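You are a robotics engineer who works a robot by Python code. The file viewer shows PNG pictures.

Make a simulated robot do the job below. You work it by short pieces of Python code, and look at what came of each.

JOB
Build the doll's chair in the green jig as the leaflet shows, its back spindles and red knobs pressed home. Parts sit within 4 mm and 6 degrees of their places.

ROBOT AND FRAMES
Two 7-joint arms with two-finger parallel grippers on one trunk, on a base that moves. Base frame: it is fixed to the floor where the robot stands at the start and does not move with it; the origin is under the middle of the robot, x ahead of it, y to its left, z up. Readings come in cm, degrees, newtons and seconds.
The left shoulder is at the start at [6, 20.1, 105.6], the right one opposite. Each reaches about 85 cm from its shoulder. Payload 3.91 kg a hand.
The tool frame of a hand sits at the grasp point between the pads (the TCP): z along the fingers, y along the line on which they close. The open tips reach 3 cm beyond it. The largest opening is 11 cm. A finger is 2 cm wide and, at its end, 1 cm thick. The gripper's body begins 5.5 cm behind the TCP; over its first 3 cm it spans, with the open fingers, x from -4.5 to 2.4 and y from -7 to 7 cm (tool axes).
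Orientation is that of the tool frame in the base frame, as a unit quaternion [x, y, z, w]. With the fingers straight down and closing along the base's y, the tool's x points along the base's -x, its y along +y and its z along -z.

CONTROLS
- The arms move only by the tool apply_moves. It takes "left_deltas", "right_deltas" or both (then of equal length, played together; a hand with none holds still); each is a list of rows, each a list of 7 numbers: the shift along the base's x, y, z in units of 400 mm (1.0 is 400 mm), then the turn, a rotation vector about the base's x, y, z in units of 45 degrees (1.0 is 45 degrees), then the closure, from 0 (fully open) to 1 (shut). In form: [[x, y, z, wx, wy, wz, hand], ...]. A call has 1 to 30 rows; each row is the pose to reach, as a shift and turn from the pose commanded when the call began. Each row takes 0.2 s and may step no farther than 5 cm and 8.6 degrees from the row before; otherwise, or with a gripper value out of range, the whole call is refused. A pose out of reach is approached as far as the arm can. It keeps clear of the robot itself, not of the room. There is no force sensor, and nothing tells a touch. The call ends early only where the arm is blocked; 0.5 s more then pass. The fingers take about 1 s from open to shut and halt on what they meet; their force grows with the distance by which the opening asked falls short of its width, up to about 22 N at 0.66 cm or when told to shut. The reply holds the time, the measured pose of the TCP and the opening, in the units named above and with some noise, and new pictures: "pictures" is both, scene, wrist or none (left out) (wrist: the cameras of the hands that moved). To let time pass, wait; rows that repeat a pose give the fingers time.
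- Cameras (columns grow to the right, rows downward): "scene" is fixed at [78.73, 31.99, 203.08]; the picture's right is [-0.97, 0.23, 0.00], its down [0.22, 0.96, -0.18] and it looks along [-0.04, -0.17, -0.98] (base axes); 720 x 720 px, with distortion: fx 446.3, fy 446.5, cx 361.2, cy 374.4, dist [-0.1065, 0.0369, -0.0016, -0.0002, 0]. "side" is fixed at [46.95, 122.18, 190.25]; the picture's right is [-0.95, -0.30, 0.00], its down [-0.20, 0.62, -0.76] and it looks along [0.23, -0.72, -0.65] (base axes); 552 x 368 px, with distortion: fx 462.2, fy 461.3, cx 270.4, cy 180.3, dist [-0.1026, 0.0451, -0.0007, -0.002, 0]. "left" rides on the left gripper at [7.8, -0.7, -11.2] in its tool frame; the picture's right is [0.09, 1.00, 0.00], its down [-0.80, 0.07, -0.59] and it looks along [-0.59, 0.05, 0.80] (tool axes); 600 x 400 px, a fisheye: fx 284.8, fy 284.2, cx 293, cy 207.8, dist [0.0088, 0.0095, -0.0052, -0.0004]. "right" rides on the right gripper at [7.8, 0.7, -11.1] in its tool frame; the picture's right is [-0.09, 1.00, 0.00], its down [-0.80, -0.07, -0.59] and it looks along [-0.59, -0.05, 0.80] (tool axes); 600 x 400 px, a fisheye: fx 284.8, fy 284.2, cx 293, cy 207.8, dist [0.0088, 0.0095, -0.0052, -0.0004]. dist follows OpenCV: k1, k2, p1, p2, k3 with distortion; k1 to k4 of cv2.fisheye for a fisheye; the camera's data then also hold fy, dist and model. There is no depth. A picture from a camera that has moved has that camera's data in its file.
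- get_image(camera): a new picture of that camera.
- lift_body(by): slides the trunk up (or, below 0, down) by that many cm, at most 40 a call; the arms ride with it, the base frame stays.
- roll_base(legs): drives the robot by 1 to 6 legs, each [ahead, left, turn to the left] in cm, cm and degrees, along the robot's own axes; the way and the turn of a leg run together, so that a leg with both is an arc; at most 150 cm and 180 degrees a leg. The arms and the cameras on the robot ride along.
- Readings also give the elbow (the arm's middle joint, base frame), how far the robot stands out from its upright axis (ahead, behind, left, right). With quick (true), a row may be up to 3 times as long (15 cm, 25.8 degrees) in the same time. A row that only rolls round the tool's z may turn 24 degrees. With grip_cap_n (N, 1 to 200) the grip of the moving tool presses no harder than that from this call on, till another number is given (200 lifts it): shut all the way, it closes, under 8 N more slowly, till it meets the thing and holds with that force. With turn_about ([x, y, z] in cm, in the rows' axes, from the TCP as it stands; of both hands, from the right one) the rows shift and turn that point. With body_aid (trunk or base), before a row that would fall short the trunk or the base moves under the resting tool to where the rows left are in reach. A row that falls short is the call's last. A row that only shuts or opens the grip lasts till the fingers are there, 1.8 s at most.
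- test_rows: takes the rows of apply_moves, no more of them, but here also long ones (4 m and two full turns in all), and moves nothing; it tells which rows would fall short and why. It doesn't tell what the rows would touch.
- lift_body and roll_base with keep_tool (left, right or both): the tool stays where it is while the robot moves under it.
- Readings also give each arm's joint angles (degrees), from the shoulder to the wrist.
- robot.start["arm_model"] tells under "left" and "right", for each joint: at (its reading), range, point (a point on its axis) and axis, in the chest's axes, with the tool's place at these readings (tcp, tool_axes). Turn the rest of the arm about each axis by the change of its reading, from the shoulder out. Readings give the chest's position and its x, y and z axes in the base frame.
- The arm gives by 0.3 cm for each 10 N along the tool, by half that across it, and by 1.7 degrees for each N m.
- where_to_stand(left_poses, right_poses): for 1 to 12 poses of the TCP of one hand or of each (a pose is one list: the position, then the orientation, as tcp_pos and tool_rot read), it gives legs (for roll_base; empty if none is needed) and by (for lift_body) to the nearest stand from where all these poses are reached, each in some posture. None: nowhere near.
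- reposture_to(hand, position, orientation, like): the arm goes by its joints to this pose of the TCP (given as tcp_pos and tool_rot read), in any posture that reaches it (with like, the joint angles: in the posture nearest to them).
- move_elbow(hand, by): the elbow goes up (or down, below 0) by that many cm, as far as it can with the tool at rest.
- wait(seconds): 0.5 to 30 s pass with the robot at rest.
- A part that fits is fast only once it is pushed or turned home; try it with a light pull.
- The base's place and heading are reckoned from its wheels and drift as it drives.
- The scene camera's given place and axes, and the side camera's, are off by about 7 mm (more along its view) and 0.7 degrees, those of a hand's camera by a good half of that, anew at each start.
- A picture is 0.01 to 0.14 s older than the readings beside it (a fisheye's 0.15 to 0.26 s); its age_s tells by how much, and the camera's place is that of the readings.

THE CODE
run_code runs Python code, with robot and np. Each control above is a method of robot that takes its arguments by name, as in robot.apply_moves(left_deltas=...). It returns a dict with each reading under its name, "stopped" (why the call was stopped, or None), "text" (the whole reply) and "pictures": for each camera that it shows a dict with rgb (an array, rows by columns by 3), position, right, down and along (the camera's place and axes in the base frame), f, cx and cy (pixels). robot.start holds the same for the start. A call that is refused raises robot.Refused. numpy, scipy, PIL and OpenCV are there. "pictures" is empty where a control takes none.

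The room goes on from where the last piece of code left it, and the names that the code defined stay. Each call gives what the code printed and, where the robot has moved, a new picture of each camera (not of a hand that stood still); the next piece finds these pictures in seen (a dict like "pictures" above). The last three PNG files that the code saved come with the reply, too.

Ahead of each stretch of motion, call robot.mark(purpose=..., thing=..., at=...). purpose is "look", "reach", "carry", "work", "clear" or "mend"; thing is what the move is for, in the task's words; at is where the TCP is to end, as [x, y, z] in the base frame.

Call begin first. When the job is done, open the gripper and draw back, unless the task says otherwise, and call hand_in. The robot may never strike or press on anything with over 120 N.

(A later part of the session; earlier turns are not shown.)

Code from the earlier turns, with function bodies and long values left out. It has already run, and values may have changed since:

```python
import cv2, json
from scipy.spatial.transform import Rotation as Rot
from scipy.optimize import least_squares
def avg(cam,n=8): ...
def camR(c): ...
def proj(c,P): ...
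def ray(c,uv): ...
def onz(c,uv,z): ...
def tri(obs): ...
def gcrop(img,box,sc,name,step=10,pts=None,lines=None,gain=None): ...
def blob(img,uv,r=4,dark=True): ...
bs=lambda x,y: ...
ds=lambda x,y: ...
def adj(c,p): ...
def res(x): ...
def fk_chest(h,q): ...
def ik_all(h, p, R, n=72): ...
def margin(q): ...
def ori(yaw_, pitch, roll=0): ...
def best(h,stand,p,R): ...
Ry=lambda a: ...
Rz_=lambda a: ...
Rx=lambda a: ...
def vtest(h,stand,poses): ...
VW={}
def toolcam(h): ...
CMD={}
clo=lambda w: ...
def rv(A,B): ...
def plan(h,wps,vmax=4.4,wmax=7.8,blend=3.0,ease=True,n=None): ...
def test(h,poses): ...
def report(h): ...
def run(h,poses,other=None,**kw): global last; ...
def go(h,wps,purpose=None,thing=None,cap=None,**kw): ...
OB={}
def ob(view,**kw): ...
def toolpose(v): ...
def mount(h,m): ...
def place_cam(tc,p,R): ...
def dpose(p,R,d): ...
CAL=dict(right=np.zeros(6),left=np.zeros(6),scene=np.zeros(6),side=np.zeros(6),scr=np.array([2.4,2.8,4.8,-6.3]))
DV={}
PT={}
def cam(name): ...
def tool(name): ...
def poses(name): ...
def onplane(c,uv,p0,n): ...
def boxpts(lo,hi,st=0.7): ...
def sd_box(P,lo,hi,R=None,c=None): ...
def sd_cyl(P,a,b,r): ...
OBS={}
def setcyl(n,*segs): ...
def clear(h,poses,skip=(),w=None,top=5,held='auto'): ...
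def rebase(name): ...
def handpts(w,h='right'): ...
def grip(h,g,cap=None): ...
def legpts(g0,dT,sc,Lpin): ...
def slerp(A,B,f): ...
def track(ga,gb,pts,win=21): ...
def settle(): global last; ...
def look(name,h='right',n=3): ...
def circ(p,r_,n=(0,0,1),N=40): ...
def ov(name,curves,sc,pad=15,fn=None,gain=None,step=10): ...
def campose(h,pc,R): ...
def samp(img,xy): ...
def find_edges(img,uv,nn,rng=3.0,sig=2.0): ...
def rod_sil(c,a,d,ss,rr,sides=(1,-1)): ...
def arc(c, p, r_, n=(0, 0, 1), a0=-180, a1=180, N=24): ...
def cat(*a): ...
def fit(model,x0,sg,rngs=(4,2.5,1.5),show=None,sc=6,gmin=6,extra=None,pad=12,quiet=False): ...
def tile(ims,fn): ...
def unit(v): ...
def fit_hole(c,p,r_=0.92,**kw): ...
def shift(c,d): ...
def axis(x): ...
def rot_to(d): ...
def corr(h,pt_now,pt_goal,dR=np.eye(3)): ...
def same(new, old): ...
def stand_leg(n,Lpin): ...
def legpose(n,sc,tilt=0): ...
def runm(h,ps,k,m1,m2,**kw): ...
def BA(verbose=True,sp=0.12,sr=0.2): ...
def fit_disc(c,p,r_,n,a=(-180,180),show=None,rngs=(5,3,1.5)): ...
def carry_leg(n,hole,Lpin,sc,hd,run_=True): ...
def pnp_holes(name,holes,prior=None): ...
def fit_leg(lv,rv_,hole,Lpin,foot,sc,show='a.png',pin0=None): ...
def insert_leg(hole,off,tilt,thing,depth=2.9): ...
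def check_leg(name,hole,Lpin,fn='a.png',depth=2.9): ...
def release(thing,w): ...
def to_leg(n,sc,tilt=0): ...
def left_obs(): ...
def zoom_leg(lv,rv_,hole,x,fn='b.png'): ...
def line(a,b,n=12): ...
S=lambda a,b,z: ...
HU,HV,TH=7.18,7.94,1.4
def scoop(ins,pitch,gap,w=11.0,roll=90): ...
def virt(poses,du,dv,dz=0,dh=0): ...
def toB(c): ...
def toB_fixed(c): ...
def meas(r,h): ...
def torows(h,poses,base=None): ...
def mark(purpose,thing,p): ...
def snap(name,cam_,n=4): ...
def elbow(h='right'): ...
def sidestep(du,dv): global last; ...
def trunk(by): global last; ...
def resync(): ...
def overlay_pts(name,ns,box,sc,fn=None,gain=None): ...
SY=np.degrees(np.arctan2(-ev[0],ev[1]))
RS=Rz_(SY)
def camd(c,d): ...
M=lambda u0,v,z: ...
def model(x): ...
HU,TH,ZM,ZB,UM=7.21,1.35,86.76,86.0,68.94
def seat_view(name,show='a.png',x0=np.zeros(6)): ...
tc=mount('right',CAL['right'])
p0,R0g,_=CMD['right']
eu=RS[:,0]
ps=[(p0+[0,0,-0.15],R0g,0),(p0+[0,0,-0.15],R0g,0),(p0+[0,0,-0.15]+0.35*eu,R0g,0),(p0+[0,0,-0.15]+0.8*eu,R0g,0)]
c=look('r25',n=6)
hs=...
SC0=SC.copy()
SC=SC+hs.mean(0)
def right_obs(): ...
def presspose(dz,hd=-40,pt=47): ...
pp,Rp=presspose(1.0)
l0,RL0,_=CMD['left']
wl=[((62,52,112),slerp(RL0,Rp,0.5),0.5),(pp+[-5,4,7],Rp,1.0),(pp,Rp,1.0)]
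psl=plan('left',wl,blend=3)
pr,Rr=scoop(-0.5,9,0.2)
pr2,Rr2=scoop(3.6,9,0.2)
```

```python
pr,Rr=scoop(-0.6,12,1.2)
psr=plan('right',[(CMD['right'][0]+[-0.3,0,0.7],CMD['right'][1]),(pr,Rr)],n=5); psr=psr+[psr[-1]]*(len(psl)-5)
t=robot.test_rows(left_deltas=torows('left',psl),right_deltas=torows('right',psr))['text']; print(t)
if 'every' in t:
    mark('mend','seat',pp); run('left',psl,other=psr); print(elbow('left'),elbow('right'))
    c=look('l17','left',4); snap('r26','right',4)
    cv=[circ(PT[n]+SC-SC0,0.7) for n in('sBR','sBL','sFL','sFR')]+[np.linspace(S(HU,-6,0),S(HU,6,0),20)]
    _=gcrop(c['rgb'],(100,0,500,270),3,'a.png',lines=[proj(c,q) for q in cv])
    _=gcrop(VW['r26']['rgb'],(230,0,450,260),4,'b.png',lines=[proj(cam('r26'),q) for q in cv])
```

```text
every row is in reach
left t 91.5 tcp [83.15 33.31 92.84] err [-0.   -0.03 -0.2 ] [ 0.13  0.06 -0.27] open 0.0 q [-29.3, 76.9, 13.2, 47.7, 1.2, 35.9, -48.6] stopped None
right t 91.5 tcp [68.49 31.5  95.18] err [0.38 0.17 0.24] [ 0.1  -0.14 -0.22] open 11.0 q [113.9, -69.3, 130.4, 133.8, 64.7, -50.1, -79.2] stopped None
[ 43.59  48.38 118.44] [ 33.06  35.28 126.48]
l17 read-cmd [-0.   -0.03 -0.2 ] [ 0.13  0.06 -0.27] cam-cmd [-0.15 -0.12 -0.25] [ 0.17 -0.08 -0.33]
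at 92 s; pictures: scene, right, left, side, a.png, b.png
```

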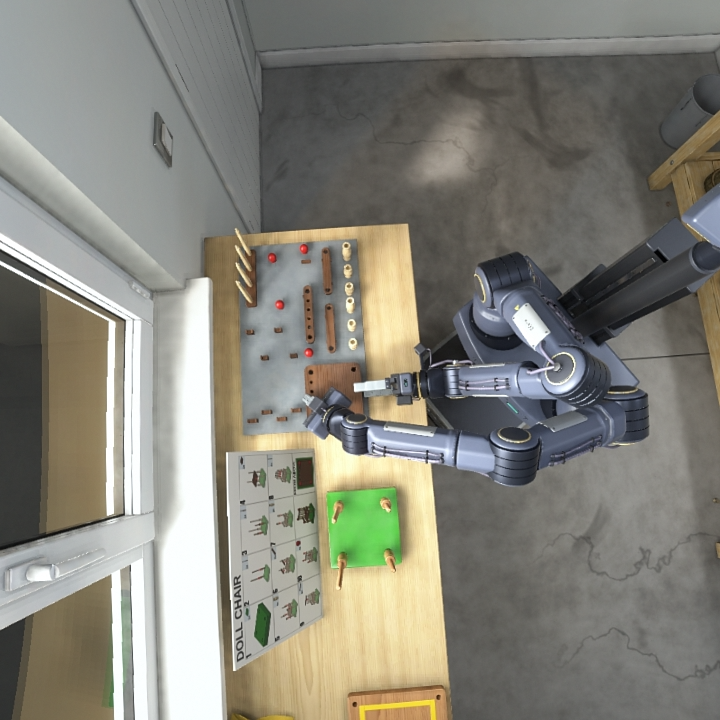

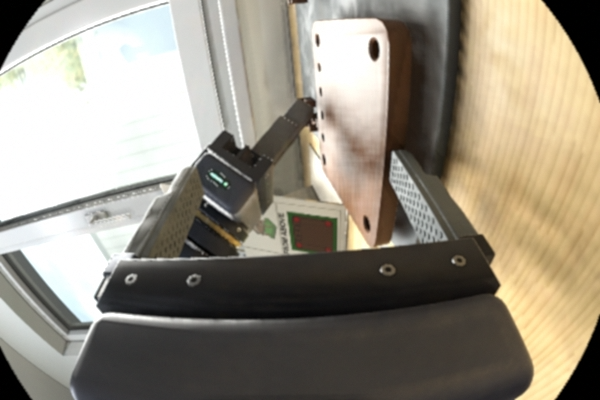

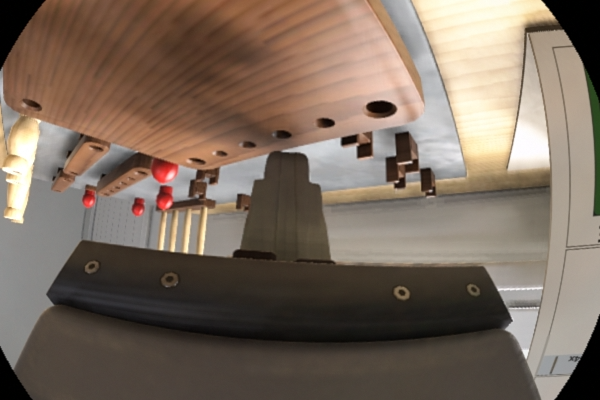

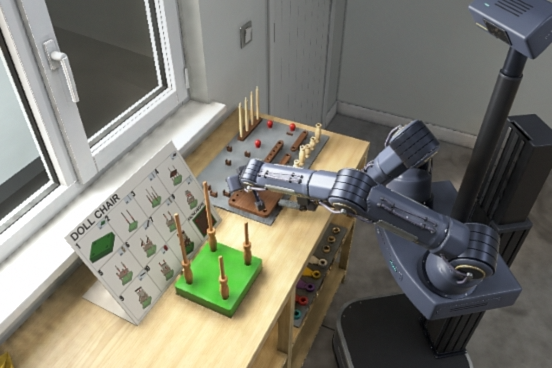

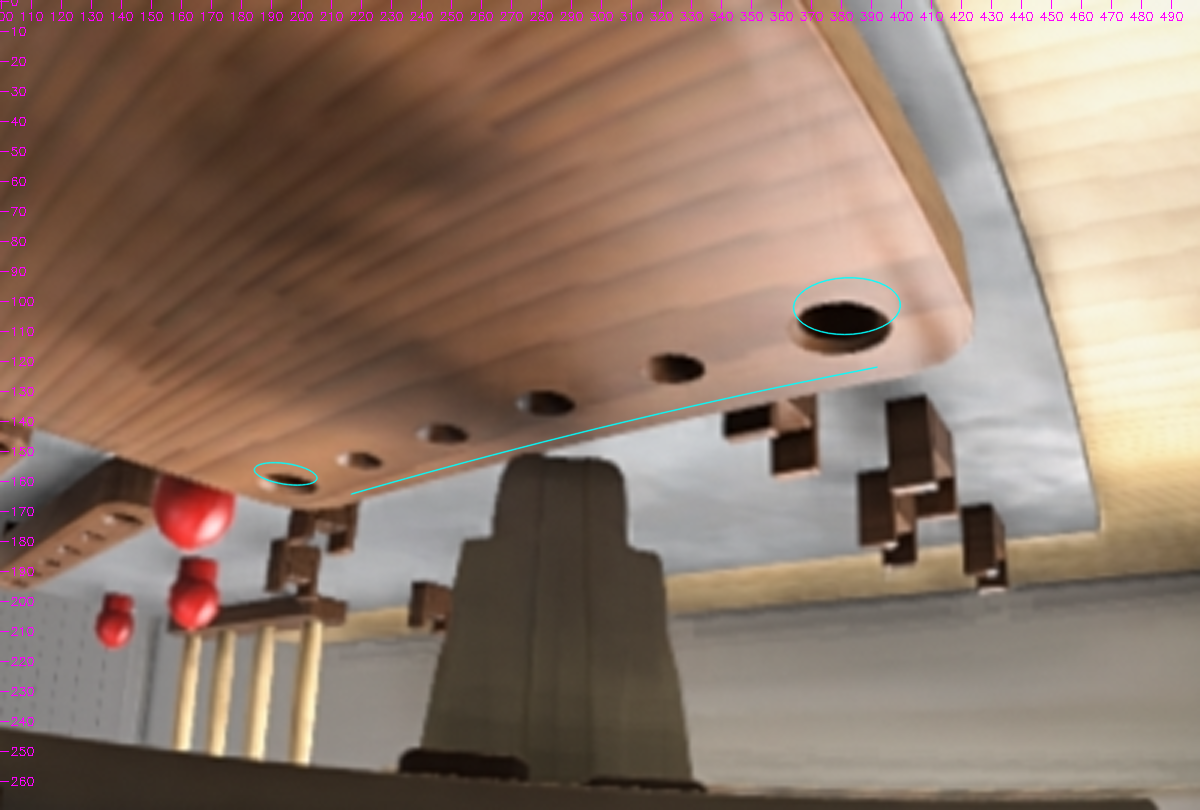

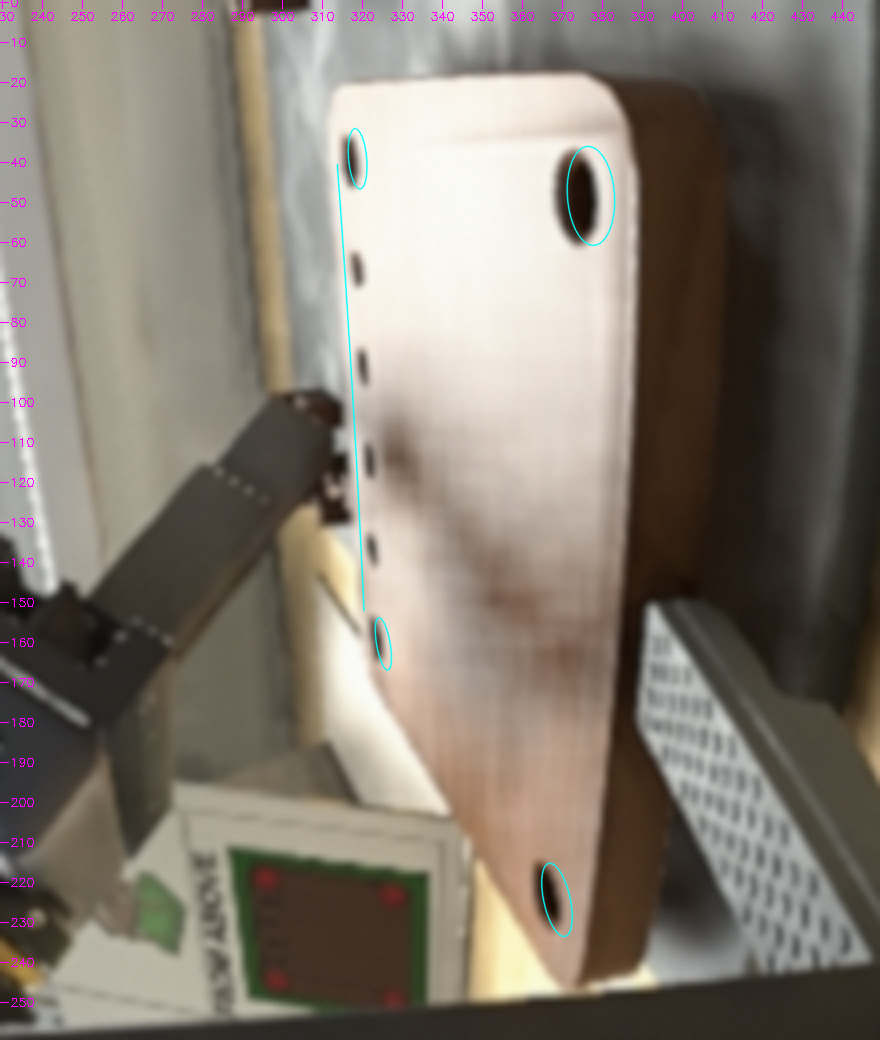

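```python
def pnp(name,P,uv,sp=0.3,sr=0.3):
    h=VW[name]['cam']; T0=toolpose(VW[name]); tc=mount(h,CAL[h]); P=np.array(P); uv=np.array(uv)
    so=least_squares(lambda d:np.r_[((proj(place_cam(tc,*dpose(*T0,d)),P)-uv)/0.5).ravel(),d/np.array([sp]*3+[sr]*3)],np.zeros(6),loss='soft_l1')
    DV[name]=so.x; print(name,'pnp',so.x,'res',(so.fun[:-6]*0.5).round(1)); return tool(name)
dS=SC-SC0
p,R=pnp('l17',[PT[n]+dS for n in('sBL','sBR','sFR')],[(380,108.7),(195.3,161),(31,105.5)])
tips=np.array([p+R@[1,y,3] for y in(-0.8,0.8)]); print(tips,(tips-SC)@RS)
print('small holes',(onz(cam('l17'),[(324.5,122.3),(281.2,134),(246.7,144),(219,153)],SC[2])-SC)@RS)
p2,R2=pnp('r26',[PT[n]+dS for n in('sBR','sBL','sFL','sFR')],[(317.4,39.8),(323.6,160),(366.7,224),(373.6,48.7)]); print(p2+R2@[0,5.5,3],p2-CMD['right'][0])
```

```text
l17 pnp [-0.3   0.2  -0.1   0.08 -0.09 -0.02] res [-0.2  0.   1.1  0.1 -0.3 -0.2]
[[83.26 32.01 89.83]
 [84.29 33.23 89.84]] [[5.56 0.53 0.66]
 [6.61 1.74 0.67]]
small holes [[ 5.5   3.57  0.  ]
 [ 5.48  1.12  0.  ]
 [ 5.45 -1.26  0.  ]
 [ 5.46 -3.68  0.  ]]
r26 pnp [-0.16 -0.03 -0.11  0.03 -0.01 -0.03] res [-0.3 -0.2  0.3  0.3 -0.2 -0.1  0.2  0.1]
[69.99 31.45 89.04] [0.08 0.09 0.1 ]
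at 92 s; pictures: none, as the robot has not moved
```

```python
l0,RL0,_=CMD['left']
ps=[(l0+0.4*eu+[0,0,-0.35],RL0,1),(l0+0.45*eu+[0,0,-0.7],RL0,1),(l0+0.55*eu+[0,0,-0.95],RL0,1),(l0+0.65*eu+[0,0,-1.15],RL0,1),(l0+0.72*eu+[0,0,-1.3],RL0,1)]
mark('mend','seat',ps[-1][0]); run('left',ps)
look('l18','left',3); snap('r27','right',4); snap('S6','scene',4)
_=gcrop(VW['r27']['rgb'],(250,0,480,260),4,'b.png',gain=0.7)
```

```text
left t 93.4 tcp [84.02 33.23 91.57] err [ 0.15 -0.12 -0.17] [ 0.16  0.16 -0.29] open 0.0 q [-29.4, 79.7, 13.3, 44.0, 1.2, 36.9, -49.1] stopped None
l18 read-cmd [ 0.15 -0.13 -0.19] [ 0.16  0.16 -0.29] cam-cmd [-0.18 -0.21  0.1 ] [ 0.13 -0.14 -0.24]
at 94 s; pictures: scene, left, side, b.png
```

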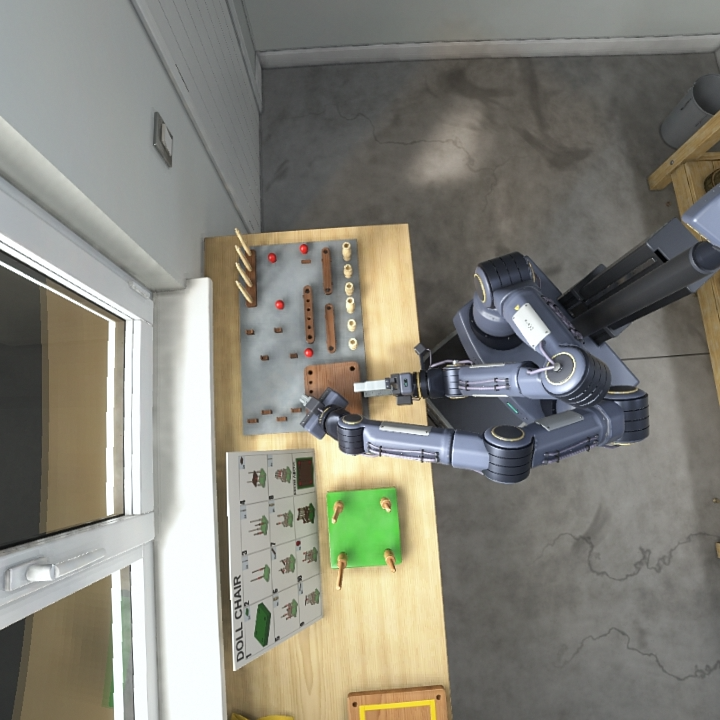

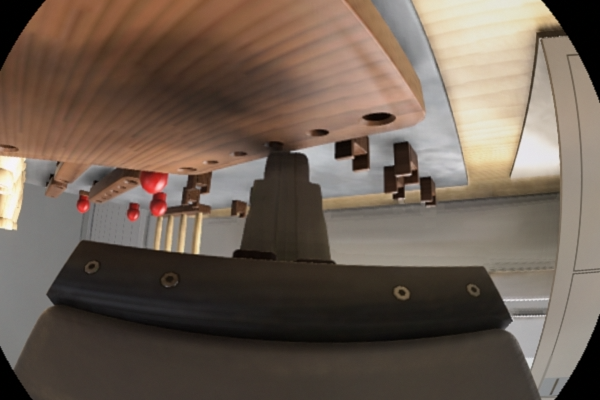

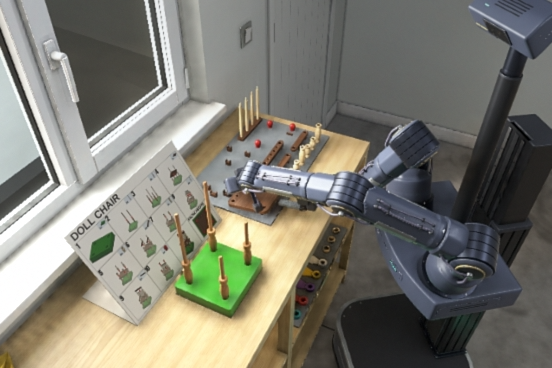

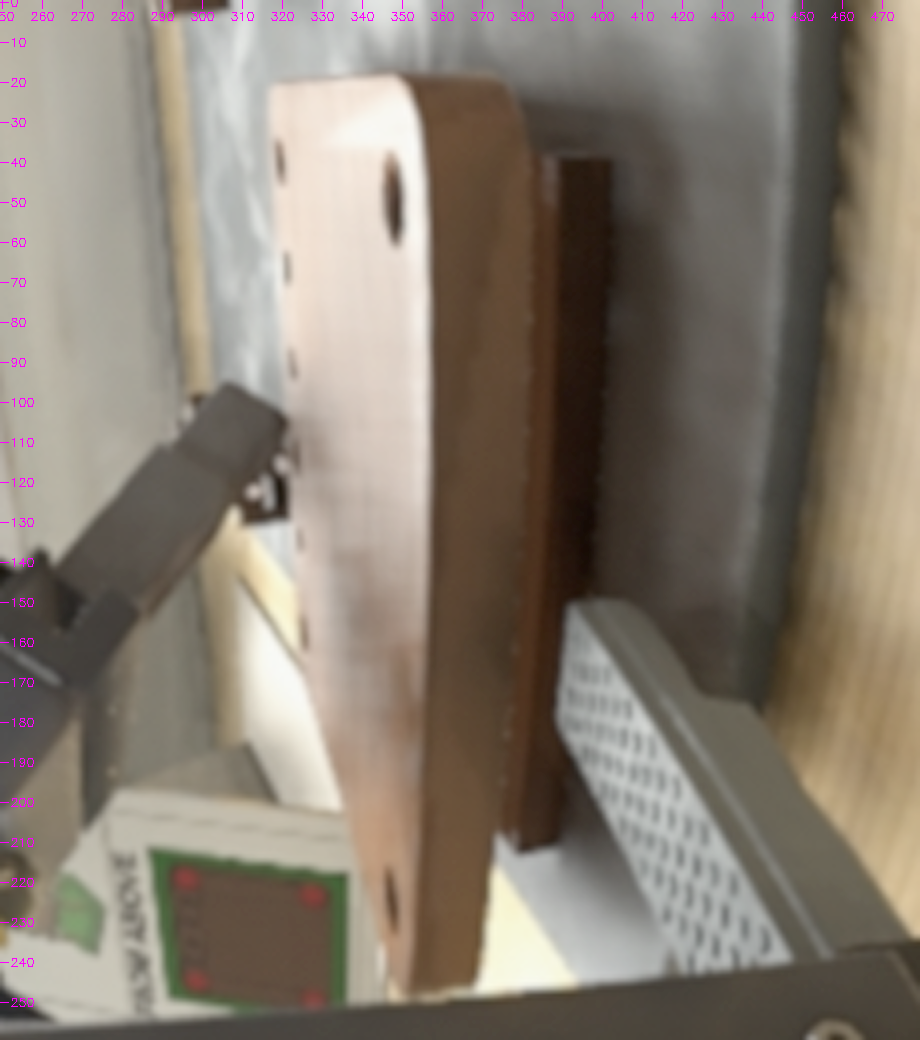

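```python
def sameh(new,old):
    p,R=tool(old); p0,R0_=toolpose(VW[new]); DV[new]=np.r_[p-p0,rv(R,R0_)]; return cam(new)
cr=sameh('r27','r26')
HL=np.array([(5.49,-6.18,0),(5.49,6.18,0),(-5.49,6.18,0),(-5.49,-6.18,0)])  # BR BL FL FR
def seatT(x): return np.array(x[:3]),Rot.from_euler('xyz',x[3:6],degrees=True).as_matrix()
def fit_seat_pts(obs,x0,sg=(1,1,1,3,10,3)):
    def res(x):
        c_,R=seatT(x); r=[(x-x0)/np.array(sg)]
        for cc,P,uv,s_ in obs: r.append(((proj(cc,c_+np.array(P)@R.T)-uv)/s_).ravel())
        return np.concatenate(r)
    so=least_squares(res,x0); print('seat',so.x,'res',so.fun[6:].round(1)); return so.x
sv=[blob(VW['S6']['rgb'],u,4) for u in[(310,371.8),(352.5,368.8)]]
xs=fit_seat_pts([(cr,HL,[(319.5,40),(325.7,159.5),(347.2,225),(347.9,49)],0.5),(cam('S0'),HL[[0,3]],sv,0.3)],np.r_[SC+[0.3,0,0.7],0,9,SY])
def model(x):
    u,zt=x; L=lambda u,z:cat(line([u+0.05,26,z],[u,29.5,z],8))
    return [(cr,cat(L(u,zt),L(u,ZM)))]
xb=fit(model,[72.8,87.8],[.5,.3],show='a.png',sc=6,gmin=1.5,rngs=(3,2,1.5))
```

```text
seat [78.07 31.49 89.72  0.18  8.81  0.79] res [ 0.2  0.2 -0.3 -0.3  0.2  0.1 -0.1  0.4 -0.4  0.1  0.2 -1.1]
fit [73.1  87.73] sd [0.06 0.04] [(16, 0.06)]
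at 94 s; pictures: a.png
```

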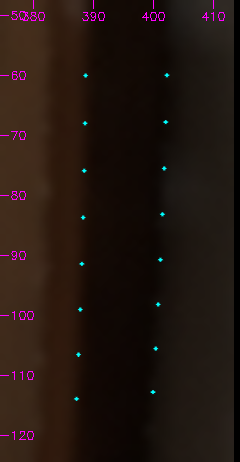

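```python
rebase('r26')
def tilted(xs,ang,piv=np.array([81.6,31.5,87.8])):
    c_,R=seatT(xs); Q=Ry(ang-xs[4]); return piv+Q@(c_-piv),Q@R
def seatgrasp(c_,R,ins):
    Rg=R@ori(0,0,90); return c_+R@np.array([-HU+ins-3,0,-TH/2]),Rg
c14,R14=tilted(xs,14.3); pg,Rg=seatgrasp(c14,R14,-0.9); pi_,_=seatgrasp(c14,R14,3.8); print(pg,pi_,CMD['right'][0])
left_obs=lambda w=0:OBS.__setitem__('lefthand',(lambda p,R:(lambda P:np.min([sd_box(P,(-1,w/2,-6),(1,w/2+1.5,3),R,p),sd_box(P,(-1,-w/2-1.5,-6),(1,-w/2,3),R,p),sd_box(P,(-4.6,-5.7,-12),(2.5,5.7,-5.5),R,p),sd_box(P,(-4.5,-4.5,-25),(11,4.5,-9.5),R,p)],0)))(CMD['left'][0].copy(),CMD['left'][1].copy()))
left_obs(0); OBS.pop('righthand',None)
OBS['seat']=lambda P:sd_box(P,(-HU,-HV,-TH),(HU,HV,0),R14,c14)
OBS['bar']=lambda P:sd_box(P,(73,25,86),(74.05,38,87.78))
g=clo(2.4); r0,RR0,_=CMD['right']
psr=plan('right',[(pg,Rg,g)],n=5); psr=[(p,R,g) for p,R,_ in psr]
clear('right',psr+[(pi_,Rg,g)],w=2.4,top=8); print(test('right',psr+[(pi_,Rg,g)]))
```

```text
[67.34 31.34 92.14] [71.89 31.4  90.98] [68.18 31.42 95.04]
clear: [(('finger', 'bar'), np.float64(0.38), 5), (('finger', 'seat'), np.float64(0.52), 5), (('body', 'bench'), np.float64(0.9), 5), (('finger', 'mat'), np.float64(1.34), 5), (('finger', 'lefthand'), np.float64(1.8), 5), (('finger', 'bench'), np.float64(2.1), 5), (('body', 'mat'), np.float64(3.65), 5), (('wrist', 'bench'), np.float64(4.03), 5)] rows 6
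every row is in reach
at 94 s; pictures: scene, side
```

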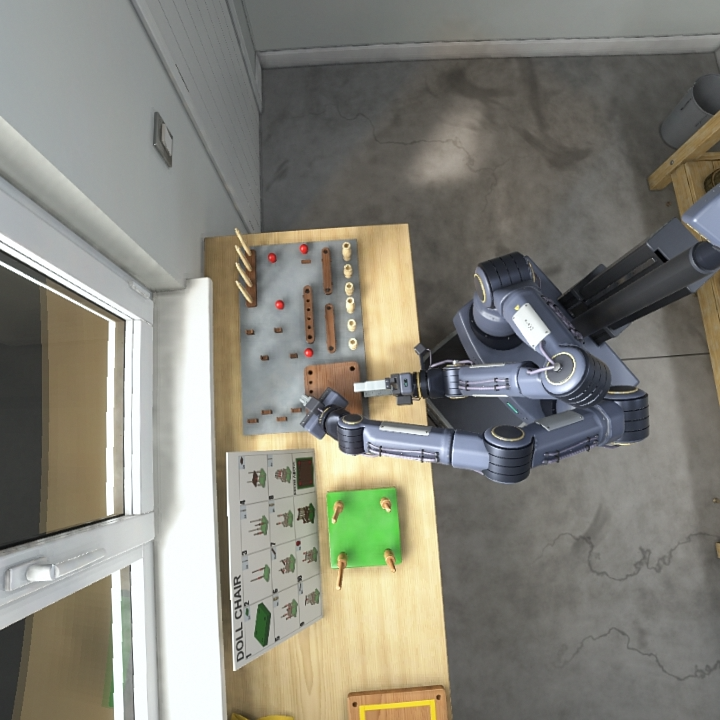

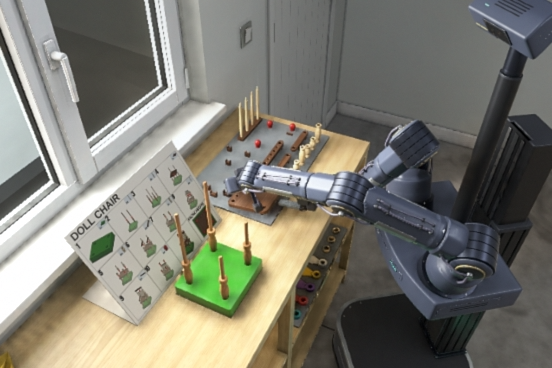

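```python
l0,RL0,_=CMD['left']
pb_=r0-0.7*eu
rows_r=[(r0-0.35*eu,RR0,g),(pb_,RR0,g),(pb_,RR0,g),(pb_,RR0,g),(pb_,RR0,g),(pb_,RR0,g)]
rows_r+=[(pb_+(pg-pb_)*f,slerp(RR0,Rg,f),g) for f in(0.15,0.4,0.7,0.9,1.0)]
rows_l=[(l0+min(1,(i+1)/6)*(0.14*eu+[0,0,-0.26]),RL0,1) for i in range(len(rows_r))]
mark('reach','seat',pg); run('right',rows_r,other=rows_l)
c=look('r28',n=4); snap('S7','scene',4); snap('l19','left',2)
cv=[c14+circ(hh,0.65)@R14.T for hh in HL]+[c14+np.linspace((-HU,-6,z),(-HU,6,z),20)@R14.T for z in(0,-TH)]+[np.linspace([73.1,25.2,z],[73,37.8,z],20) for z in(87.75,ZM)]
_=gcrop(c['rgb'],(220,0,450,260),4,'b.png',gain=0.7,lines=[proj(c,q) for q in cv])
```

```text
right t 96.6 tcp [67.56 31.31 92.2 ] err [ 0.23 -0.03  0.06] [-0.21  0.04  0.24] open 2.38 q [115.9, -73.2, 134.1, 133.7, 64.1, -50.3, -74.4] stopped None
left t 96.6 tcp [84.29 33.42 91.6 ] err [0.29 0.07 0.12] [ 0.16  0.16 -0.29] open 0.0 q [-29.3, 80.4, 13.4, 42.9, 1.1, 37.4, -49.3] stopped None
r28 read-cmd [ 0.39 -0.08  0.05] [-0.21  0.04  0.24] cam-cmd [0.11 0.01 0.11] [-0.12  0.02  0.35]
at 97 s; pictures: scene, right, side, b.png
```

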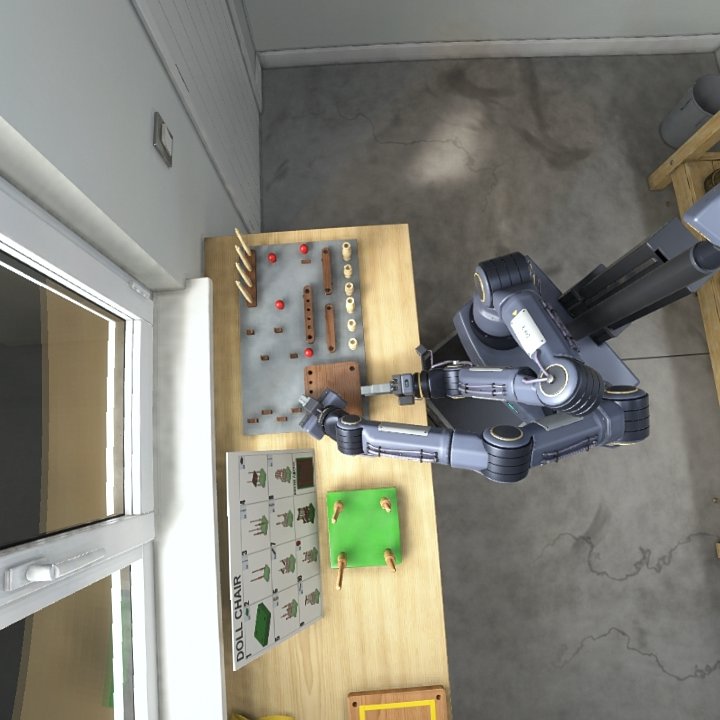

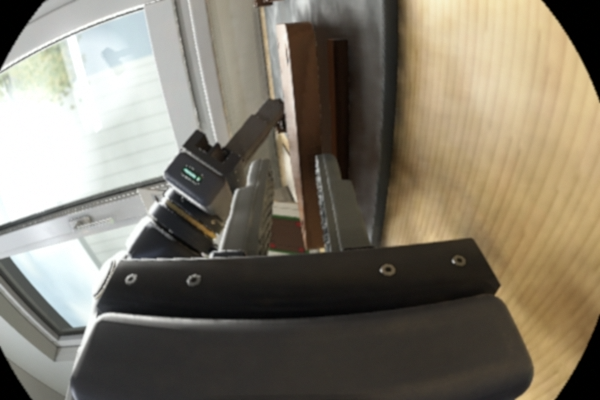

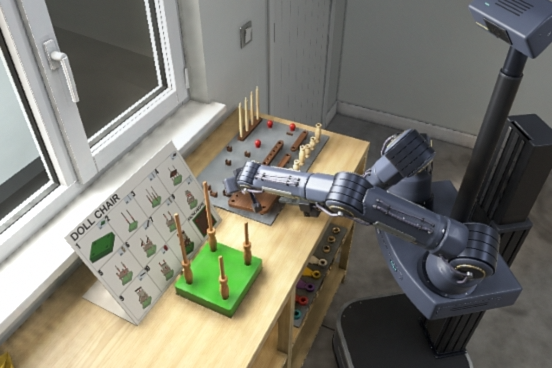

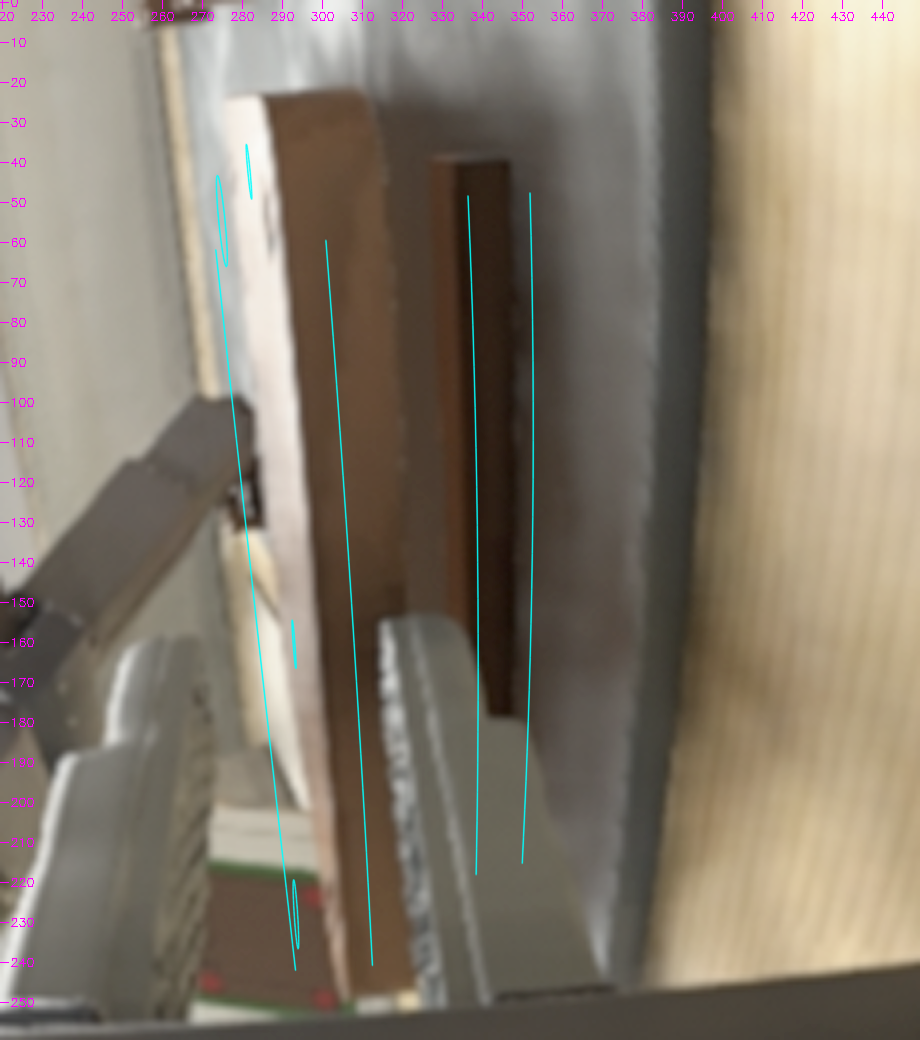

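```python
ga,gb=[cv2.cvtColor(VW[v]['rgb'],cv2.COLOR_RGB2GRAY) for v in('l18','l19')]
pts=[(378,119),(318,132),(240,154),(186,168),(8,147),(405,150),(428,185),(350,148),(467,185),(540,36),(153,180),(133,212),(83,204),(512,178)]
print(np.c_[pts,track(ga,gb,pts,15)-pts])
for q in([-29.3,76.9,13.2,47.7,1.2,35.9,-48.6],[-29.4,79.7,13.3,44.0,1.2,36.9,-49.1],[-29.3,80.4,13.4,42.9,1.1,37.4,-49.3]): print(Rz_(35.7)@fk_chest('left',q)[0])
poses('l17');poses('l18');poses('l19')
_=gcrop(VW['l19']['rgb'],(230,90,480,220),5,'a.png',gain=0.7)
_=gcrop(VW['r28']['rgb'],(240,80,310,150),12,'b.png',gain=0.7)
```

```text
[[378.   119.    -5.15  -1.26]
 [318.   132.    -5.26  -0.76]
 [240.   154.    -4.69  -0.29]
 [186.   168.    -2.94   0.16]
 [  8.   147.   -12.77   2.  ]
 [405.   150.    -2.74  -0.12]
 [428.   185.    -1.6    0.47]
 [350.   148.    -3.79  -0.21]
 [467.   185.    -0.83   0.58]
 [540.    36.    -1.26  -2.71]
 [153.   180.    -3.46   0.01]
 [133.   212.    -1.61   0.23]
 [ 83.   204.    -1.51   0.06]
 [512.   178.    -0.78   0.75]]
[ 63.14  11.08 -12.41]
[ 63.98  10.97 -13.51]
[ 64.2   11.1  -13.75]
l17 read-cmd [-0.   -0.03 -0.2 ] [ 0.13  0.06 -0.27] cam-cmd [-0.15 -0.12 -0.25] [ 0.17 -0.08 -0.33]
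l18 read-cmd [ 0.15 -0.13 -0.19] [ 0.16  0.16 -0.29] cam-cmd [-0.18 -0.21  0.1 ] [ 0.13 -0.14 -0.24]
l19 read-cmd [0.29 0.07 0.13] [ 0.16  0.16 -0.29] cam-cmd [ 0.1  -0.04  0.24] [ 0.05 -0.04 -0.24]
at 97 s; pictures: a.png, b.png
```

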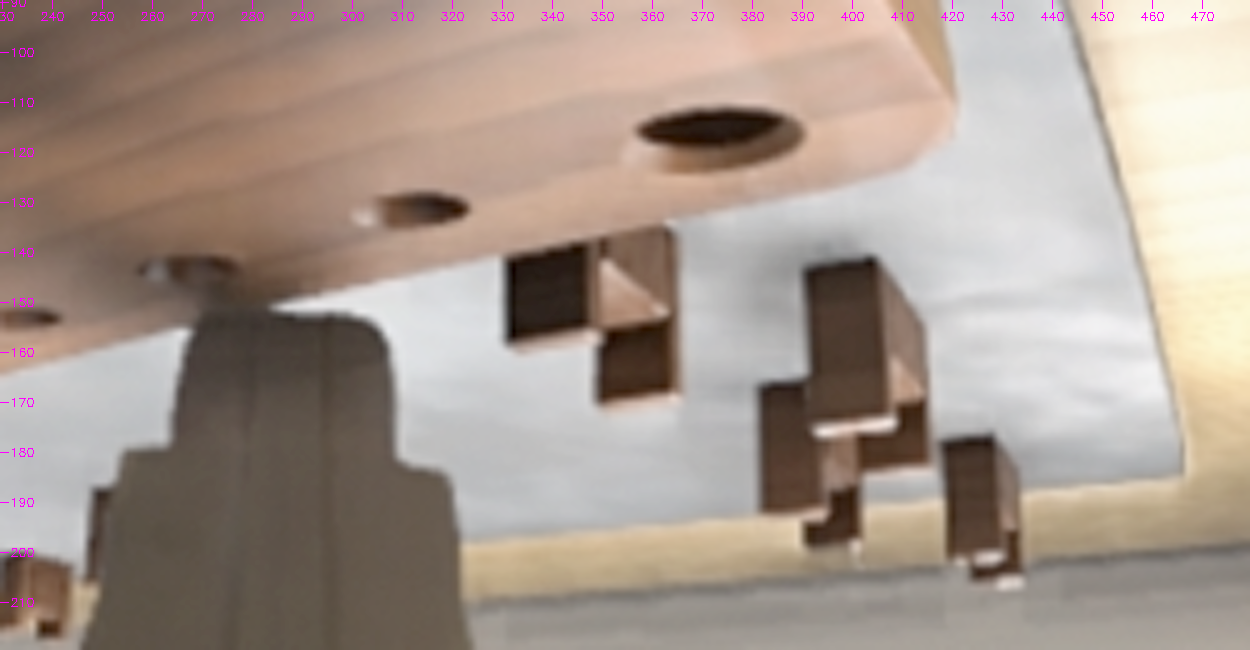

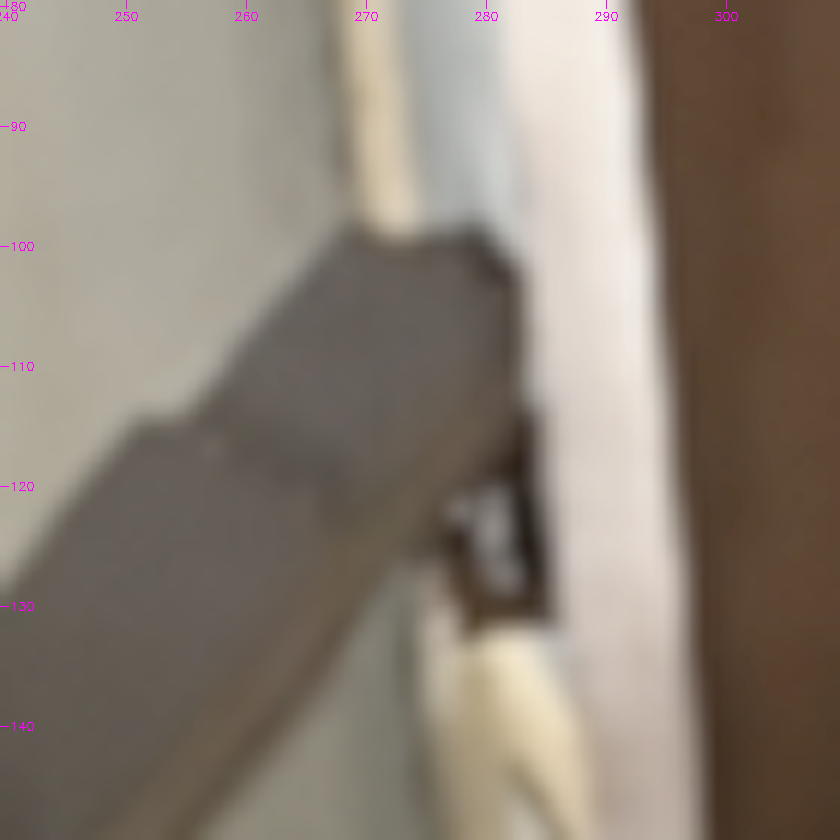

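```python
l0,RL0,_=CMD['left']
ps=[(l0+f*(-0.1*eu+[0,0,-0.4]),RL0,1) for f in(0.35,0.7,1)]
mark('mend','seat',ps[-1][0]); run('left',ps)
look('l20','left',3); snap('r29','right',4); snap('S8','scene',4); sameh('r29','r28')
c=cam('r29')
_=gcrop(c['rgb'],(220,0,450,260),4,'b.png',gain=0.7,lines=[proj(c,q) for q in cv])
```

```text
left t 98.3 tcp [84.27 33.3  91.12] err [ 0.37 -0.05  0.04] [ 0.06 -0.03 -0.15] open 0.0 q [-29.1, 80.7, 13.5, 43.1, 1.2, 36.7, -49.6] stopped None
l20 read-cmd [ 0.36 -0.04  0.04] [ 0.06 -0.03 -0.15] cam-cmd [ 0.25 -0.1   0.11] [-0.14 -0.18 -0.07]
at 99 s; pictures: scene, left, side, b.png
```

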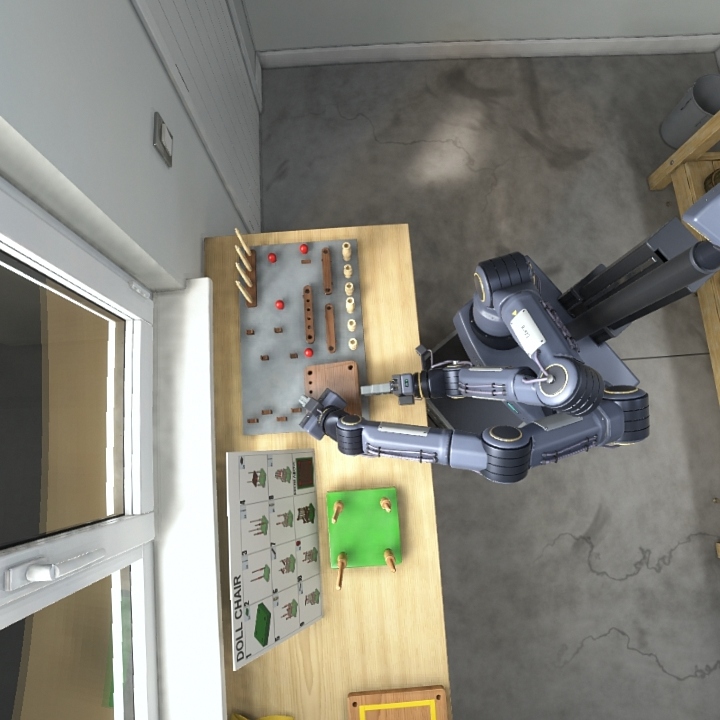

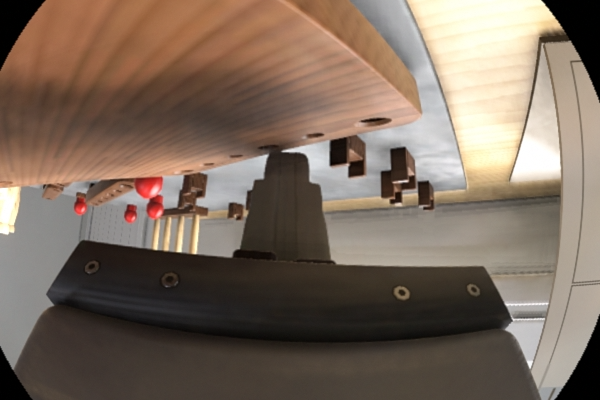

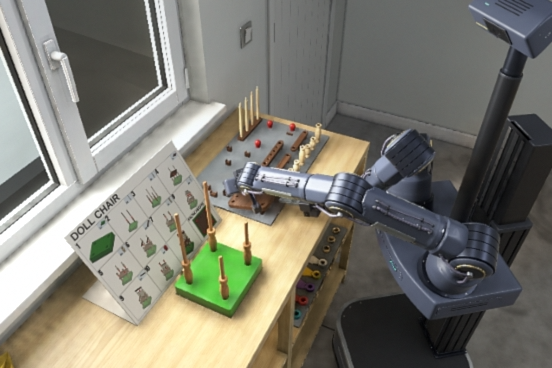

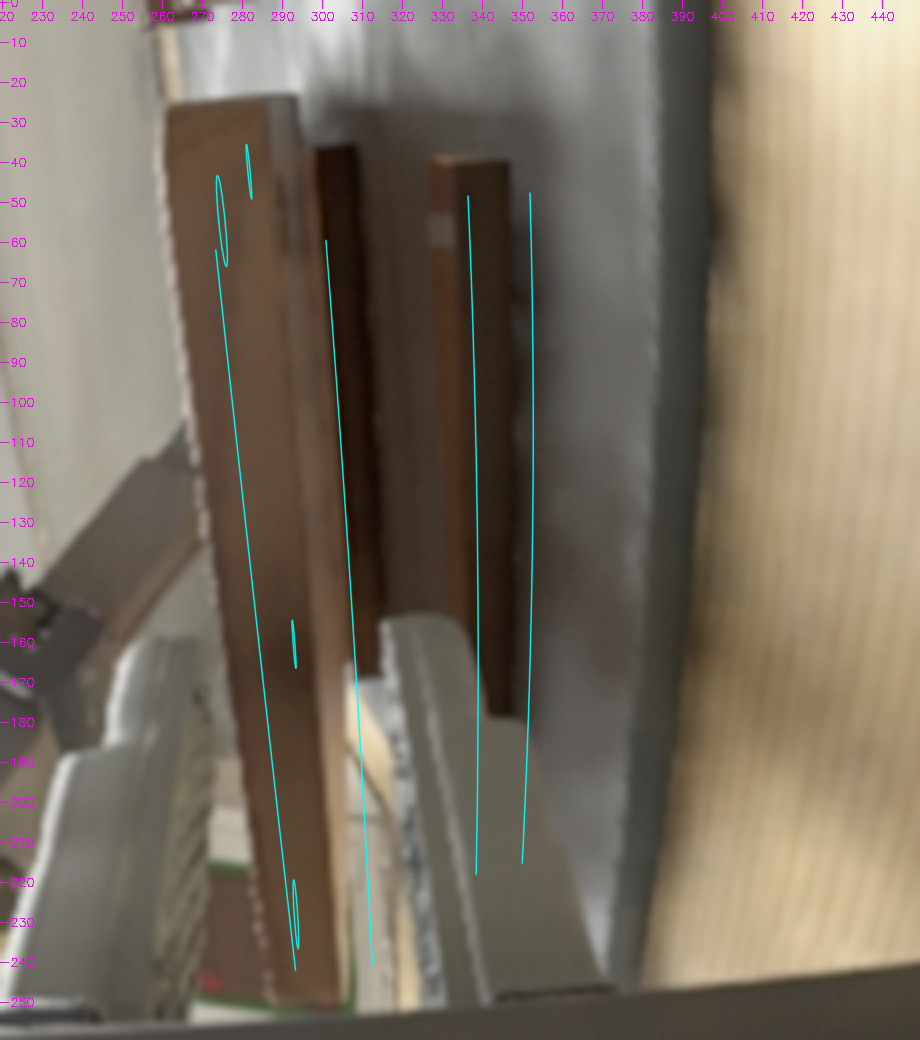

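```python
c3=cam('r29'); cs0=dict(cam('S0'),rgb=VW['S8']['rgb'])
sv=[blob(VW['S8']['rgb'],u,4) for u in[(309.5,372),(351,368)]]; print(sv)
c16,R16=tilted(xs,16.3)
def model(x):
    a=camd(c3,np.r_[x[6],0,x[7],0,x[8],0]); c_,R=seatT(x); Q=lambda *p:c_+R@np.array(p)
    return [(a,cat(line(Q(-HU,-6,0),Q(-HU,-1.8,0),8),line(Q(-HU,3,0),Q(-HU,6,0),5),line(Q(-HU,-6,-TH),Q(-HU,6,-TH),14),line([73.13,26,87.75],[73.1,29.5,87.75],6),line([73.13,26,ZM],[73.1,29.5,ZM],6),line(M(UM,23,ZM),M(UM,31,ZM),10),line(M(UM,23,ZB),M(UM,31,ZB),10),line(Q(-5,-HV,-TH),Q(3,-HV,-TH),4)))]
def extra(x):
    c_,R=seatT(x); lo=c_+R@np.array([3.6,0,-TH])
    return np.r_[((proj(cs0,c_+HL[[0,3]]@R.T)-sv)/0.25).ravel(),(lo[2]-87.8)/0.05]
x=fit(model,np.r_[c16,0.1,16.3,0.8,-0.16,-0.15,0],[.5,.3,.3,1,2,1,.15,.15,.15],extra=extra,show='a.png',sc=4,gmin=1.5,rngs=(4,2,1.5))
a=camd(c3,np.r_[x[6],0,x[7],0,x[8],0]); tc=mount('right',CAL['right']); R=camR(a).T@np.linalg.inv(camR(tc).T); p=a['position']-R@tc['position']
c16,R16=seatT(x); print('hand vs cmd',p-CMD['right'][0],rv(R,CMD['right'][1]),'front edge in tool',(c16+R16@[-HU,0,-TH/2]-p)@R)
CMD['right'][0]=p; CMD['right'][1]=Rot.from_matrix(R).as_matrix()
OBS['seat']=lambda P:sd_box(P,(-HU,-HV,-TH),(HU,HV,0),R16,c16); left_obs(0)
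pg,Rg=seatgrasp(c16,R16,-0.7); pi_,_=seatgrasp(c16,R16,4.0); print(pg-p,pi_-p)
ps=[(pg,Rg,g)]+[(pg+(pi_-pg)*f,Rg,g) for f in(0.1,0.35,0.65,0.9,1)]; clear('right',ps,w=2.4,top=6); print(test('right',ps))
```

```text
[array([309.49, 372.43]), array([350.02, 367.14])]
fit [78.38 31.51 90.12  0.2  16.75  0.66 -0.34 -0.06  0.01] sd [0.06 0.02 0.04 0.14 0.35 0.29 0.1  0.07 0.14] [(62, 0.31)]
hand vs cmd [-0.09 -0.03  0.02] [-0.16  0.04  0.3 ] front edge in tool [-0.05 -0.42  4.05]
[0.48 0.09 0.47] [ 4.98  0.14 -0.89]
clear: [(('finger', 'seat'), np.float64(0.52), 5), (('finger', 'bar'), np.float64(0.62), 5), (('finger', 'lefthand'), np.float64(0.93), 5), (('body', 'bench'), np.float64(1.48), 5), (('finger', 'mat'), np.float64(1.53), 5), (('finger', 'bench'), np.float64(2.29), 5)] rows 6
every row is in reach
at 99 s; pictures: scene, side, a.png
```

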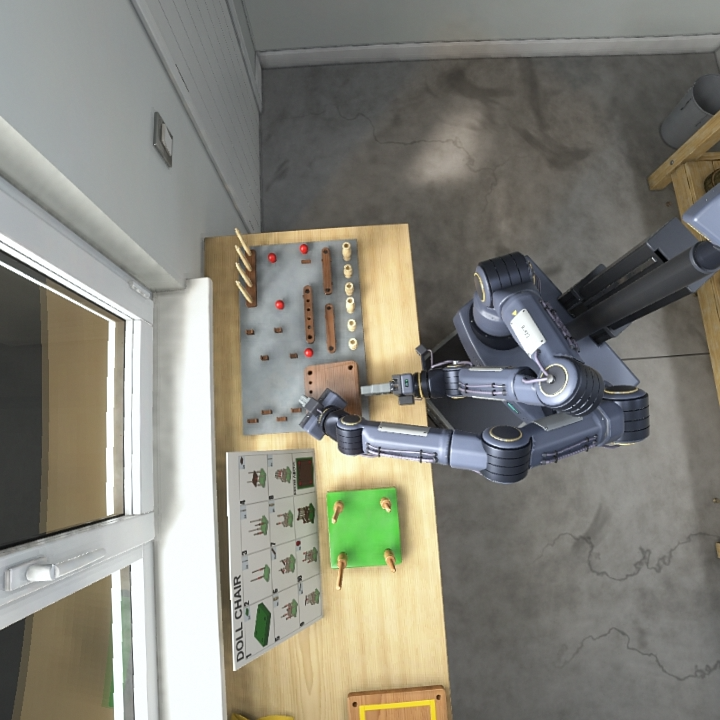

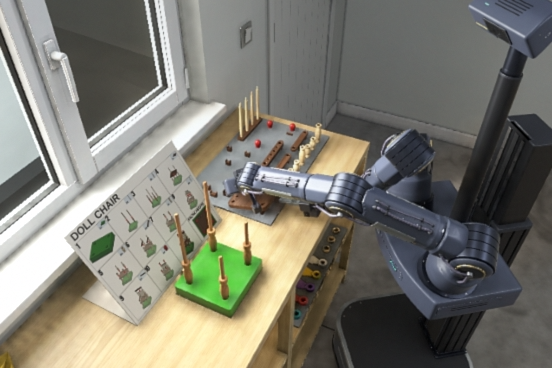

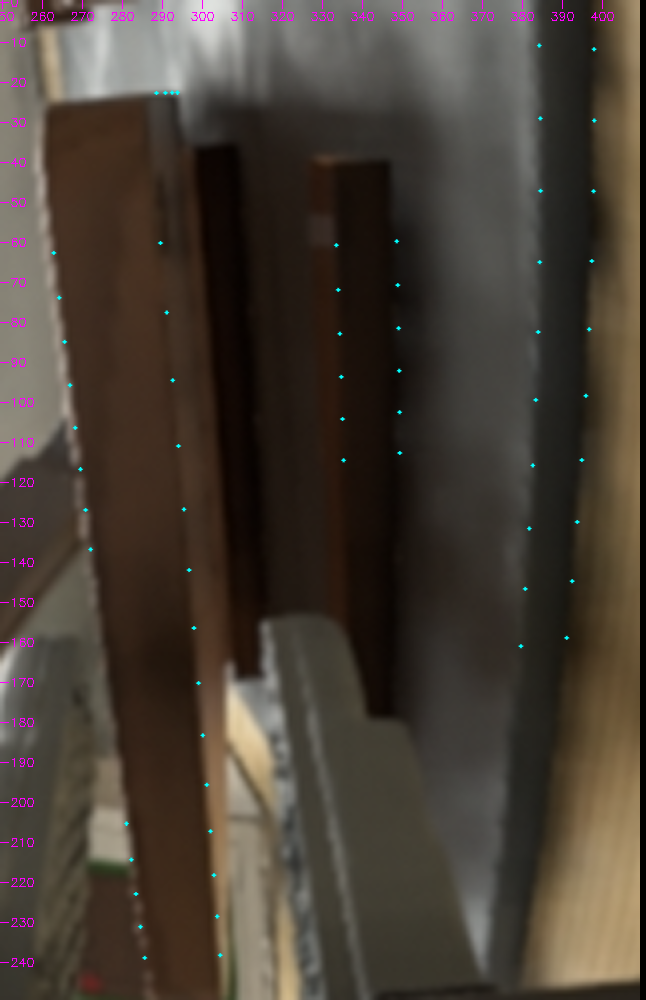

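```python
pi_,_=seatgrasp(c16,R16,3.7)
ps=[(pg,Rg,g)]+[(pg+(pi_-pg)*f,Rg,g) for f in(0.05,0.3,0.6,0.88,1)]
mark('reach','seat',pi_); run('right',ps); grip('right',1.0)
c=look('r30',n=4); snap('S9','scene',4)
_=gcrop(c['rgb'],(220,0,450,260),4,'b.png',gain=0.7)
```

```text
right t 100.2 tcp [72.12 31.38 91.27] err [ 0.18 -0.06 -0.08] [ 0.18 -0.06 -0.16] open 2.38 q [121.8, -74.3, 128.3, 128.5, 55.2, -44.7, -71.6] stopped None
right t 101.0 tcp [72.16 31.52 91.39] err [0.21 0.08 0.04] [-0.01 -0.19 -0.01] open 1.39 q [121.8, -74.3, 128.2, 128.5, 55.1, -44.8, -71.7] stopped None
r30 read-cmd [0.22 0.07 0.04] [-0.01 -0.19 -0.01] cam-cmd [0.13 0.07 0.07] [ 0.05 -0.24  0.15]
at 102 s; pictures: scene, right, side, b.png
```

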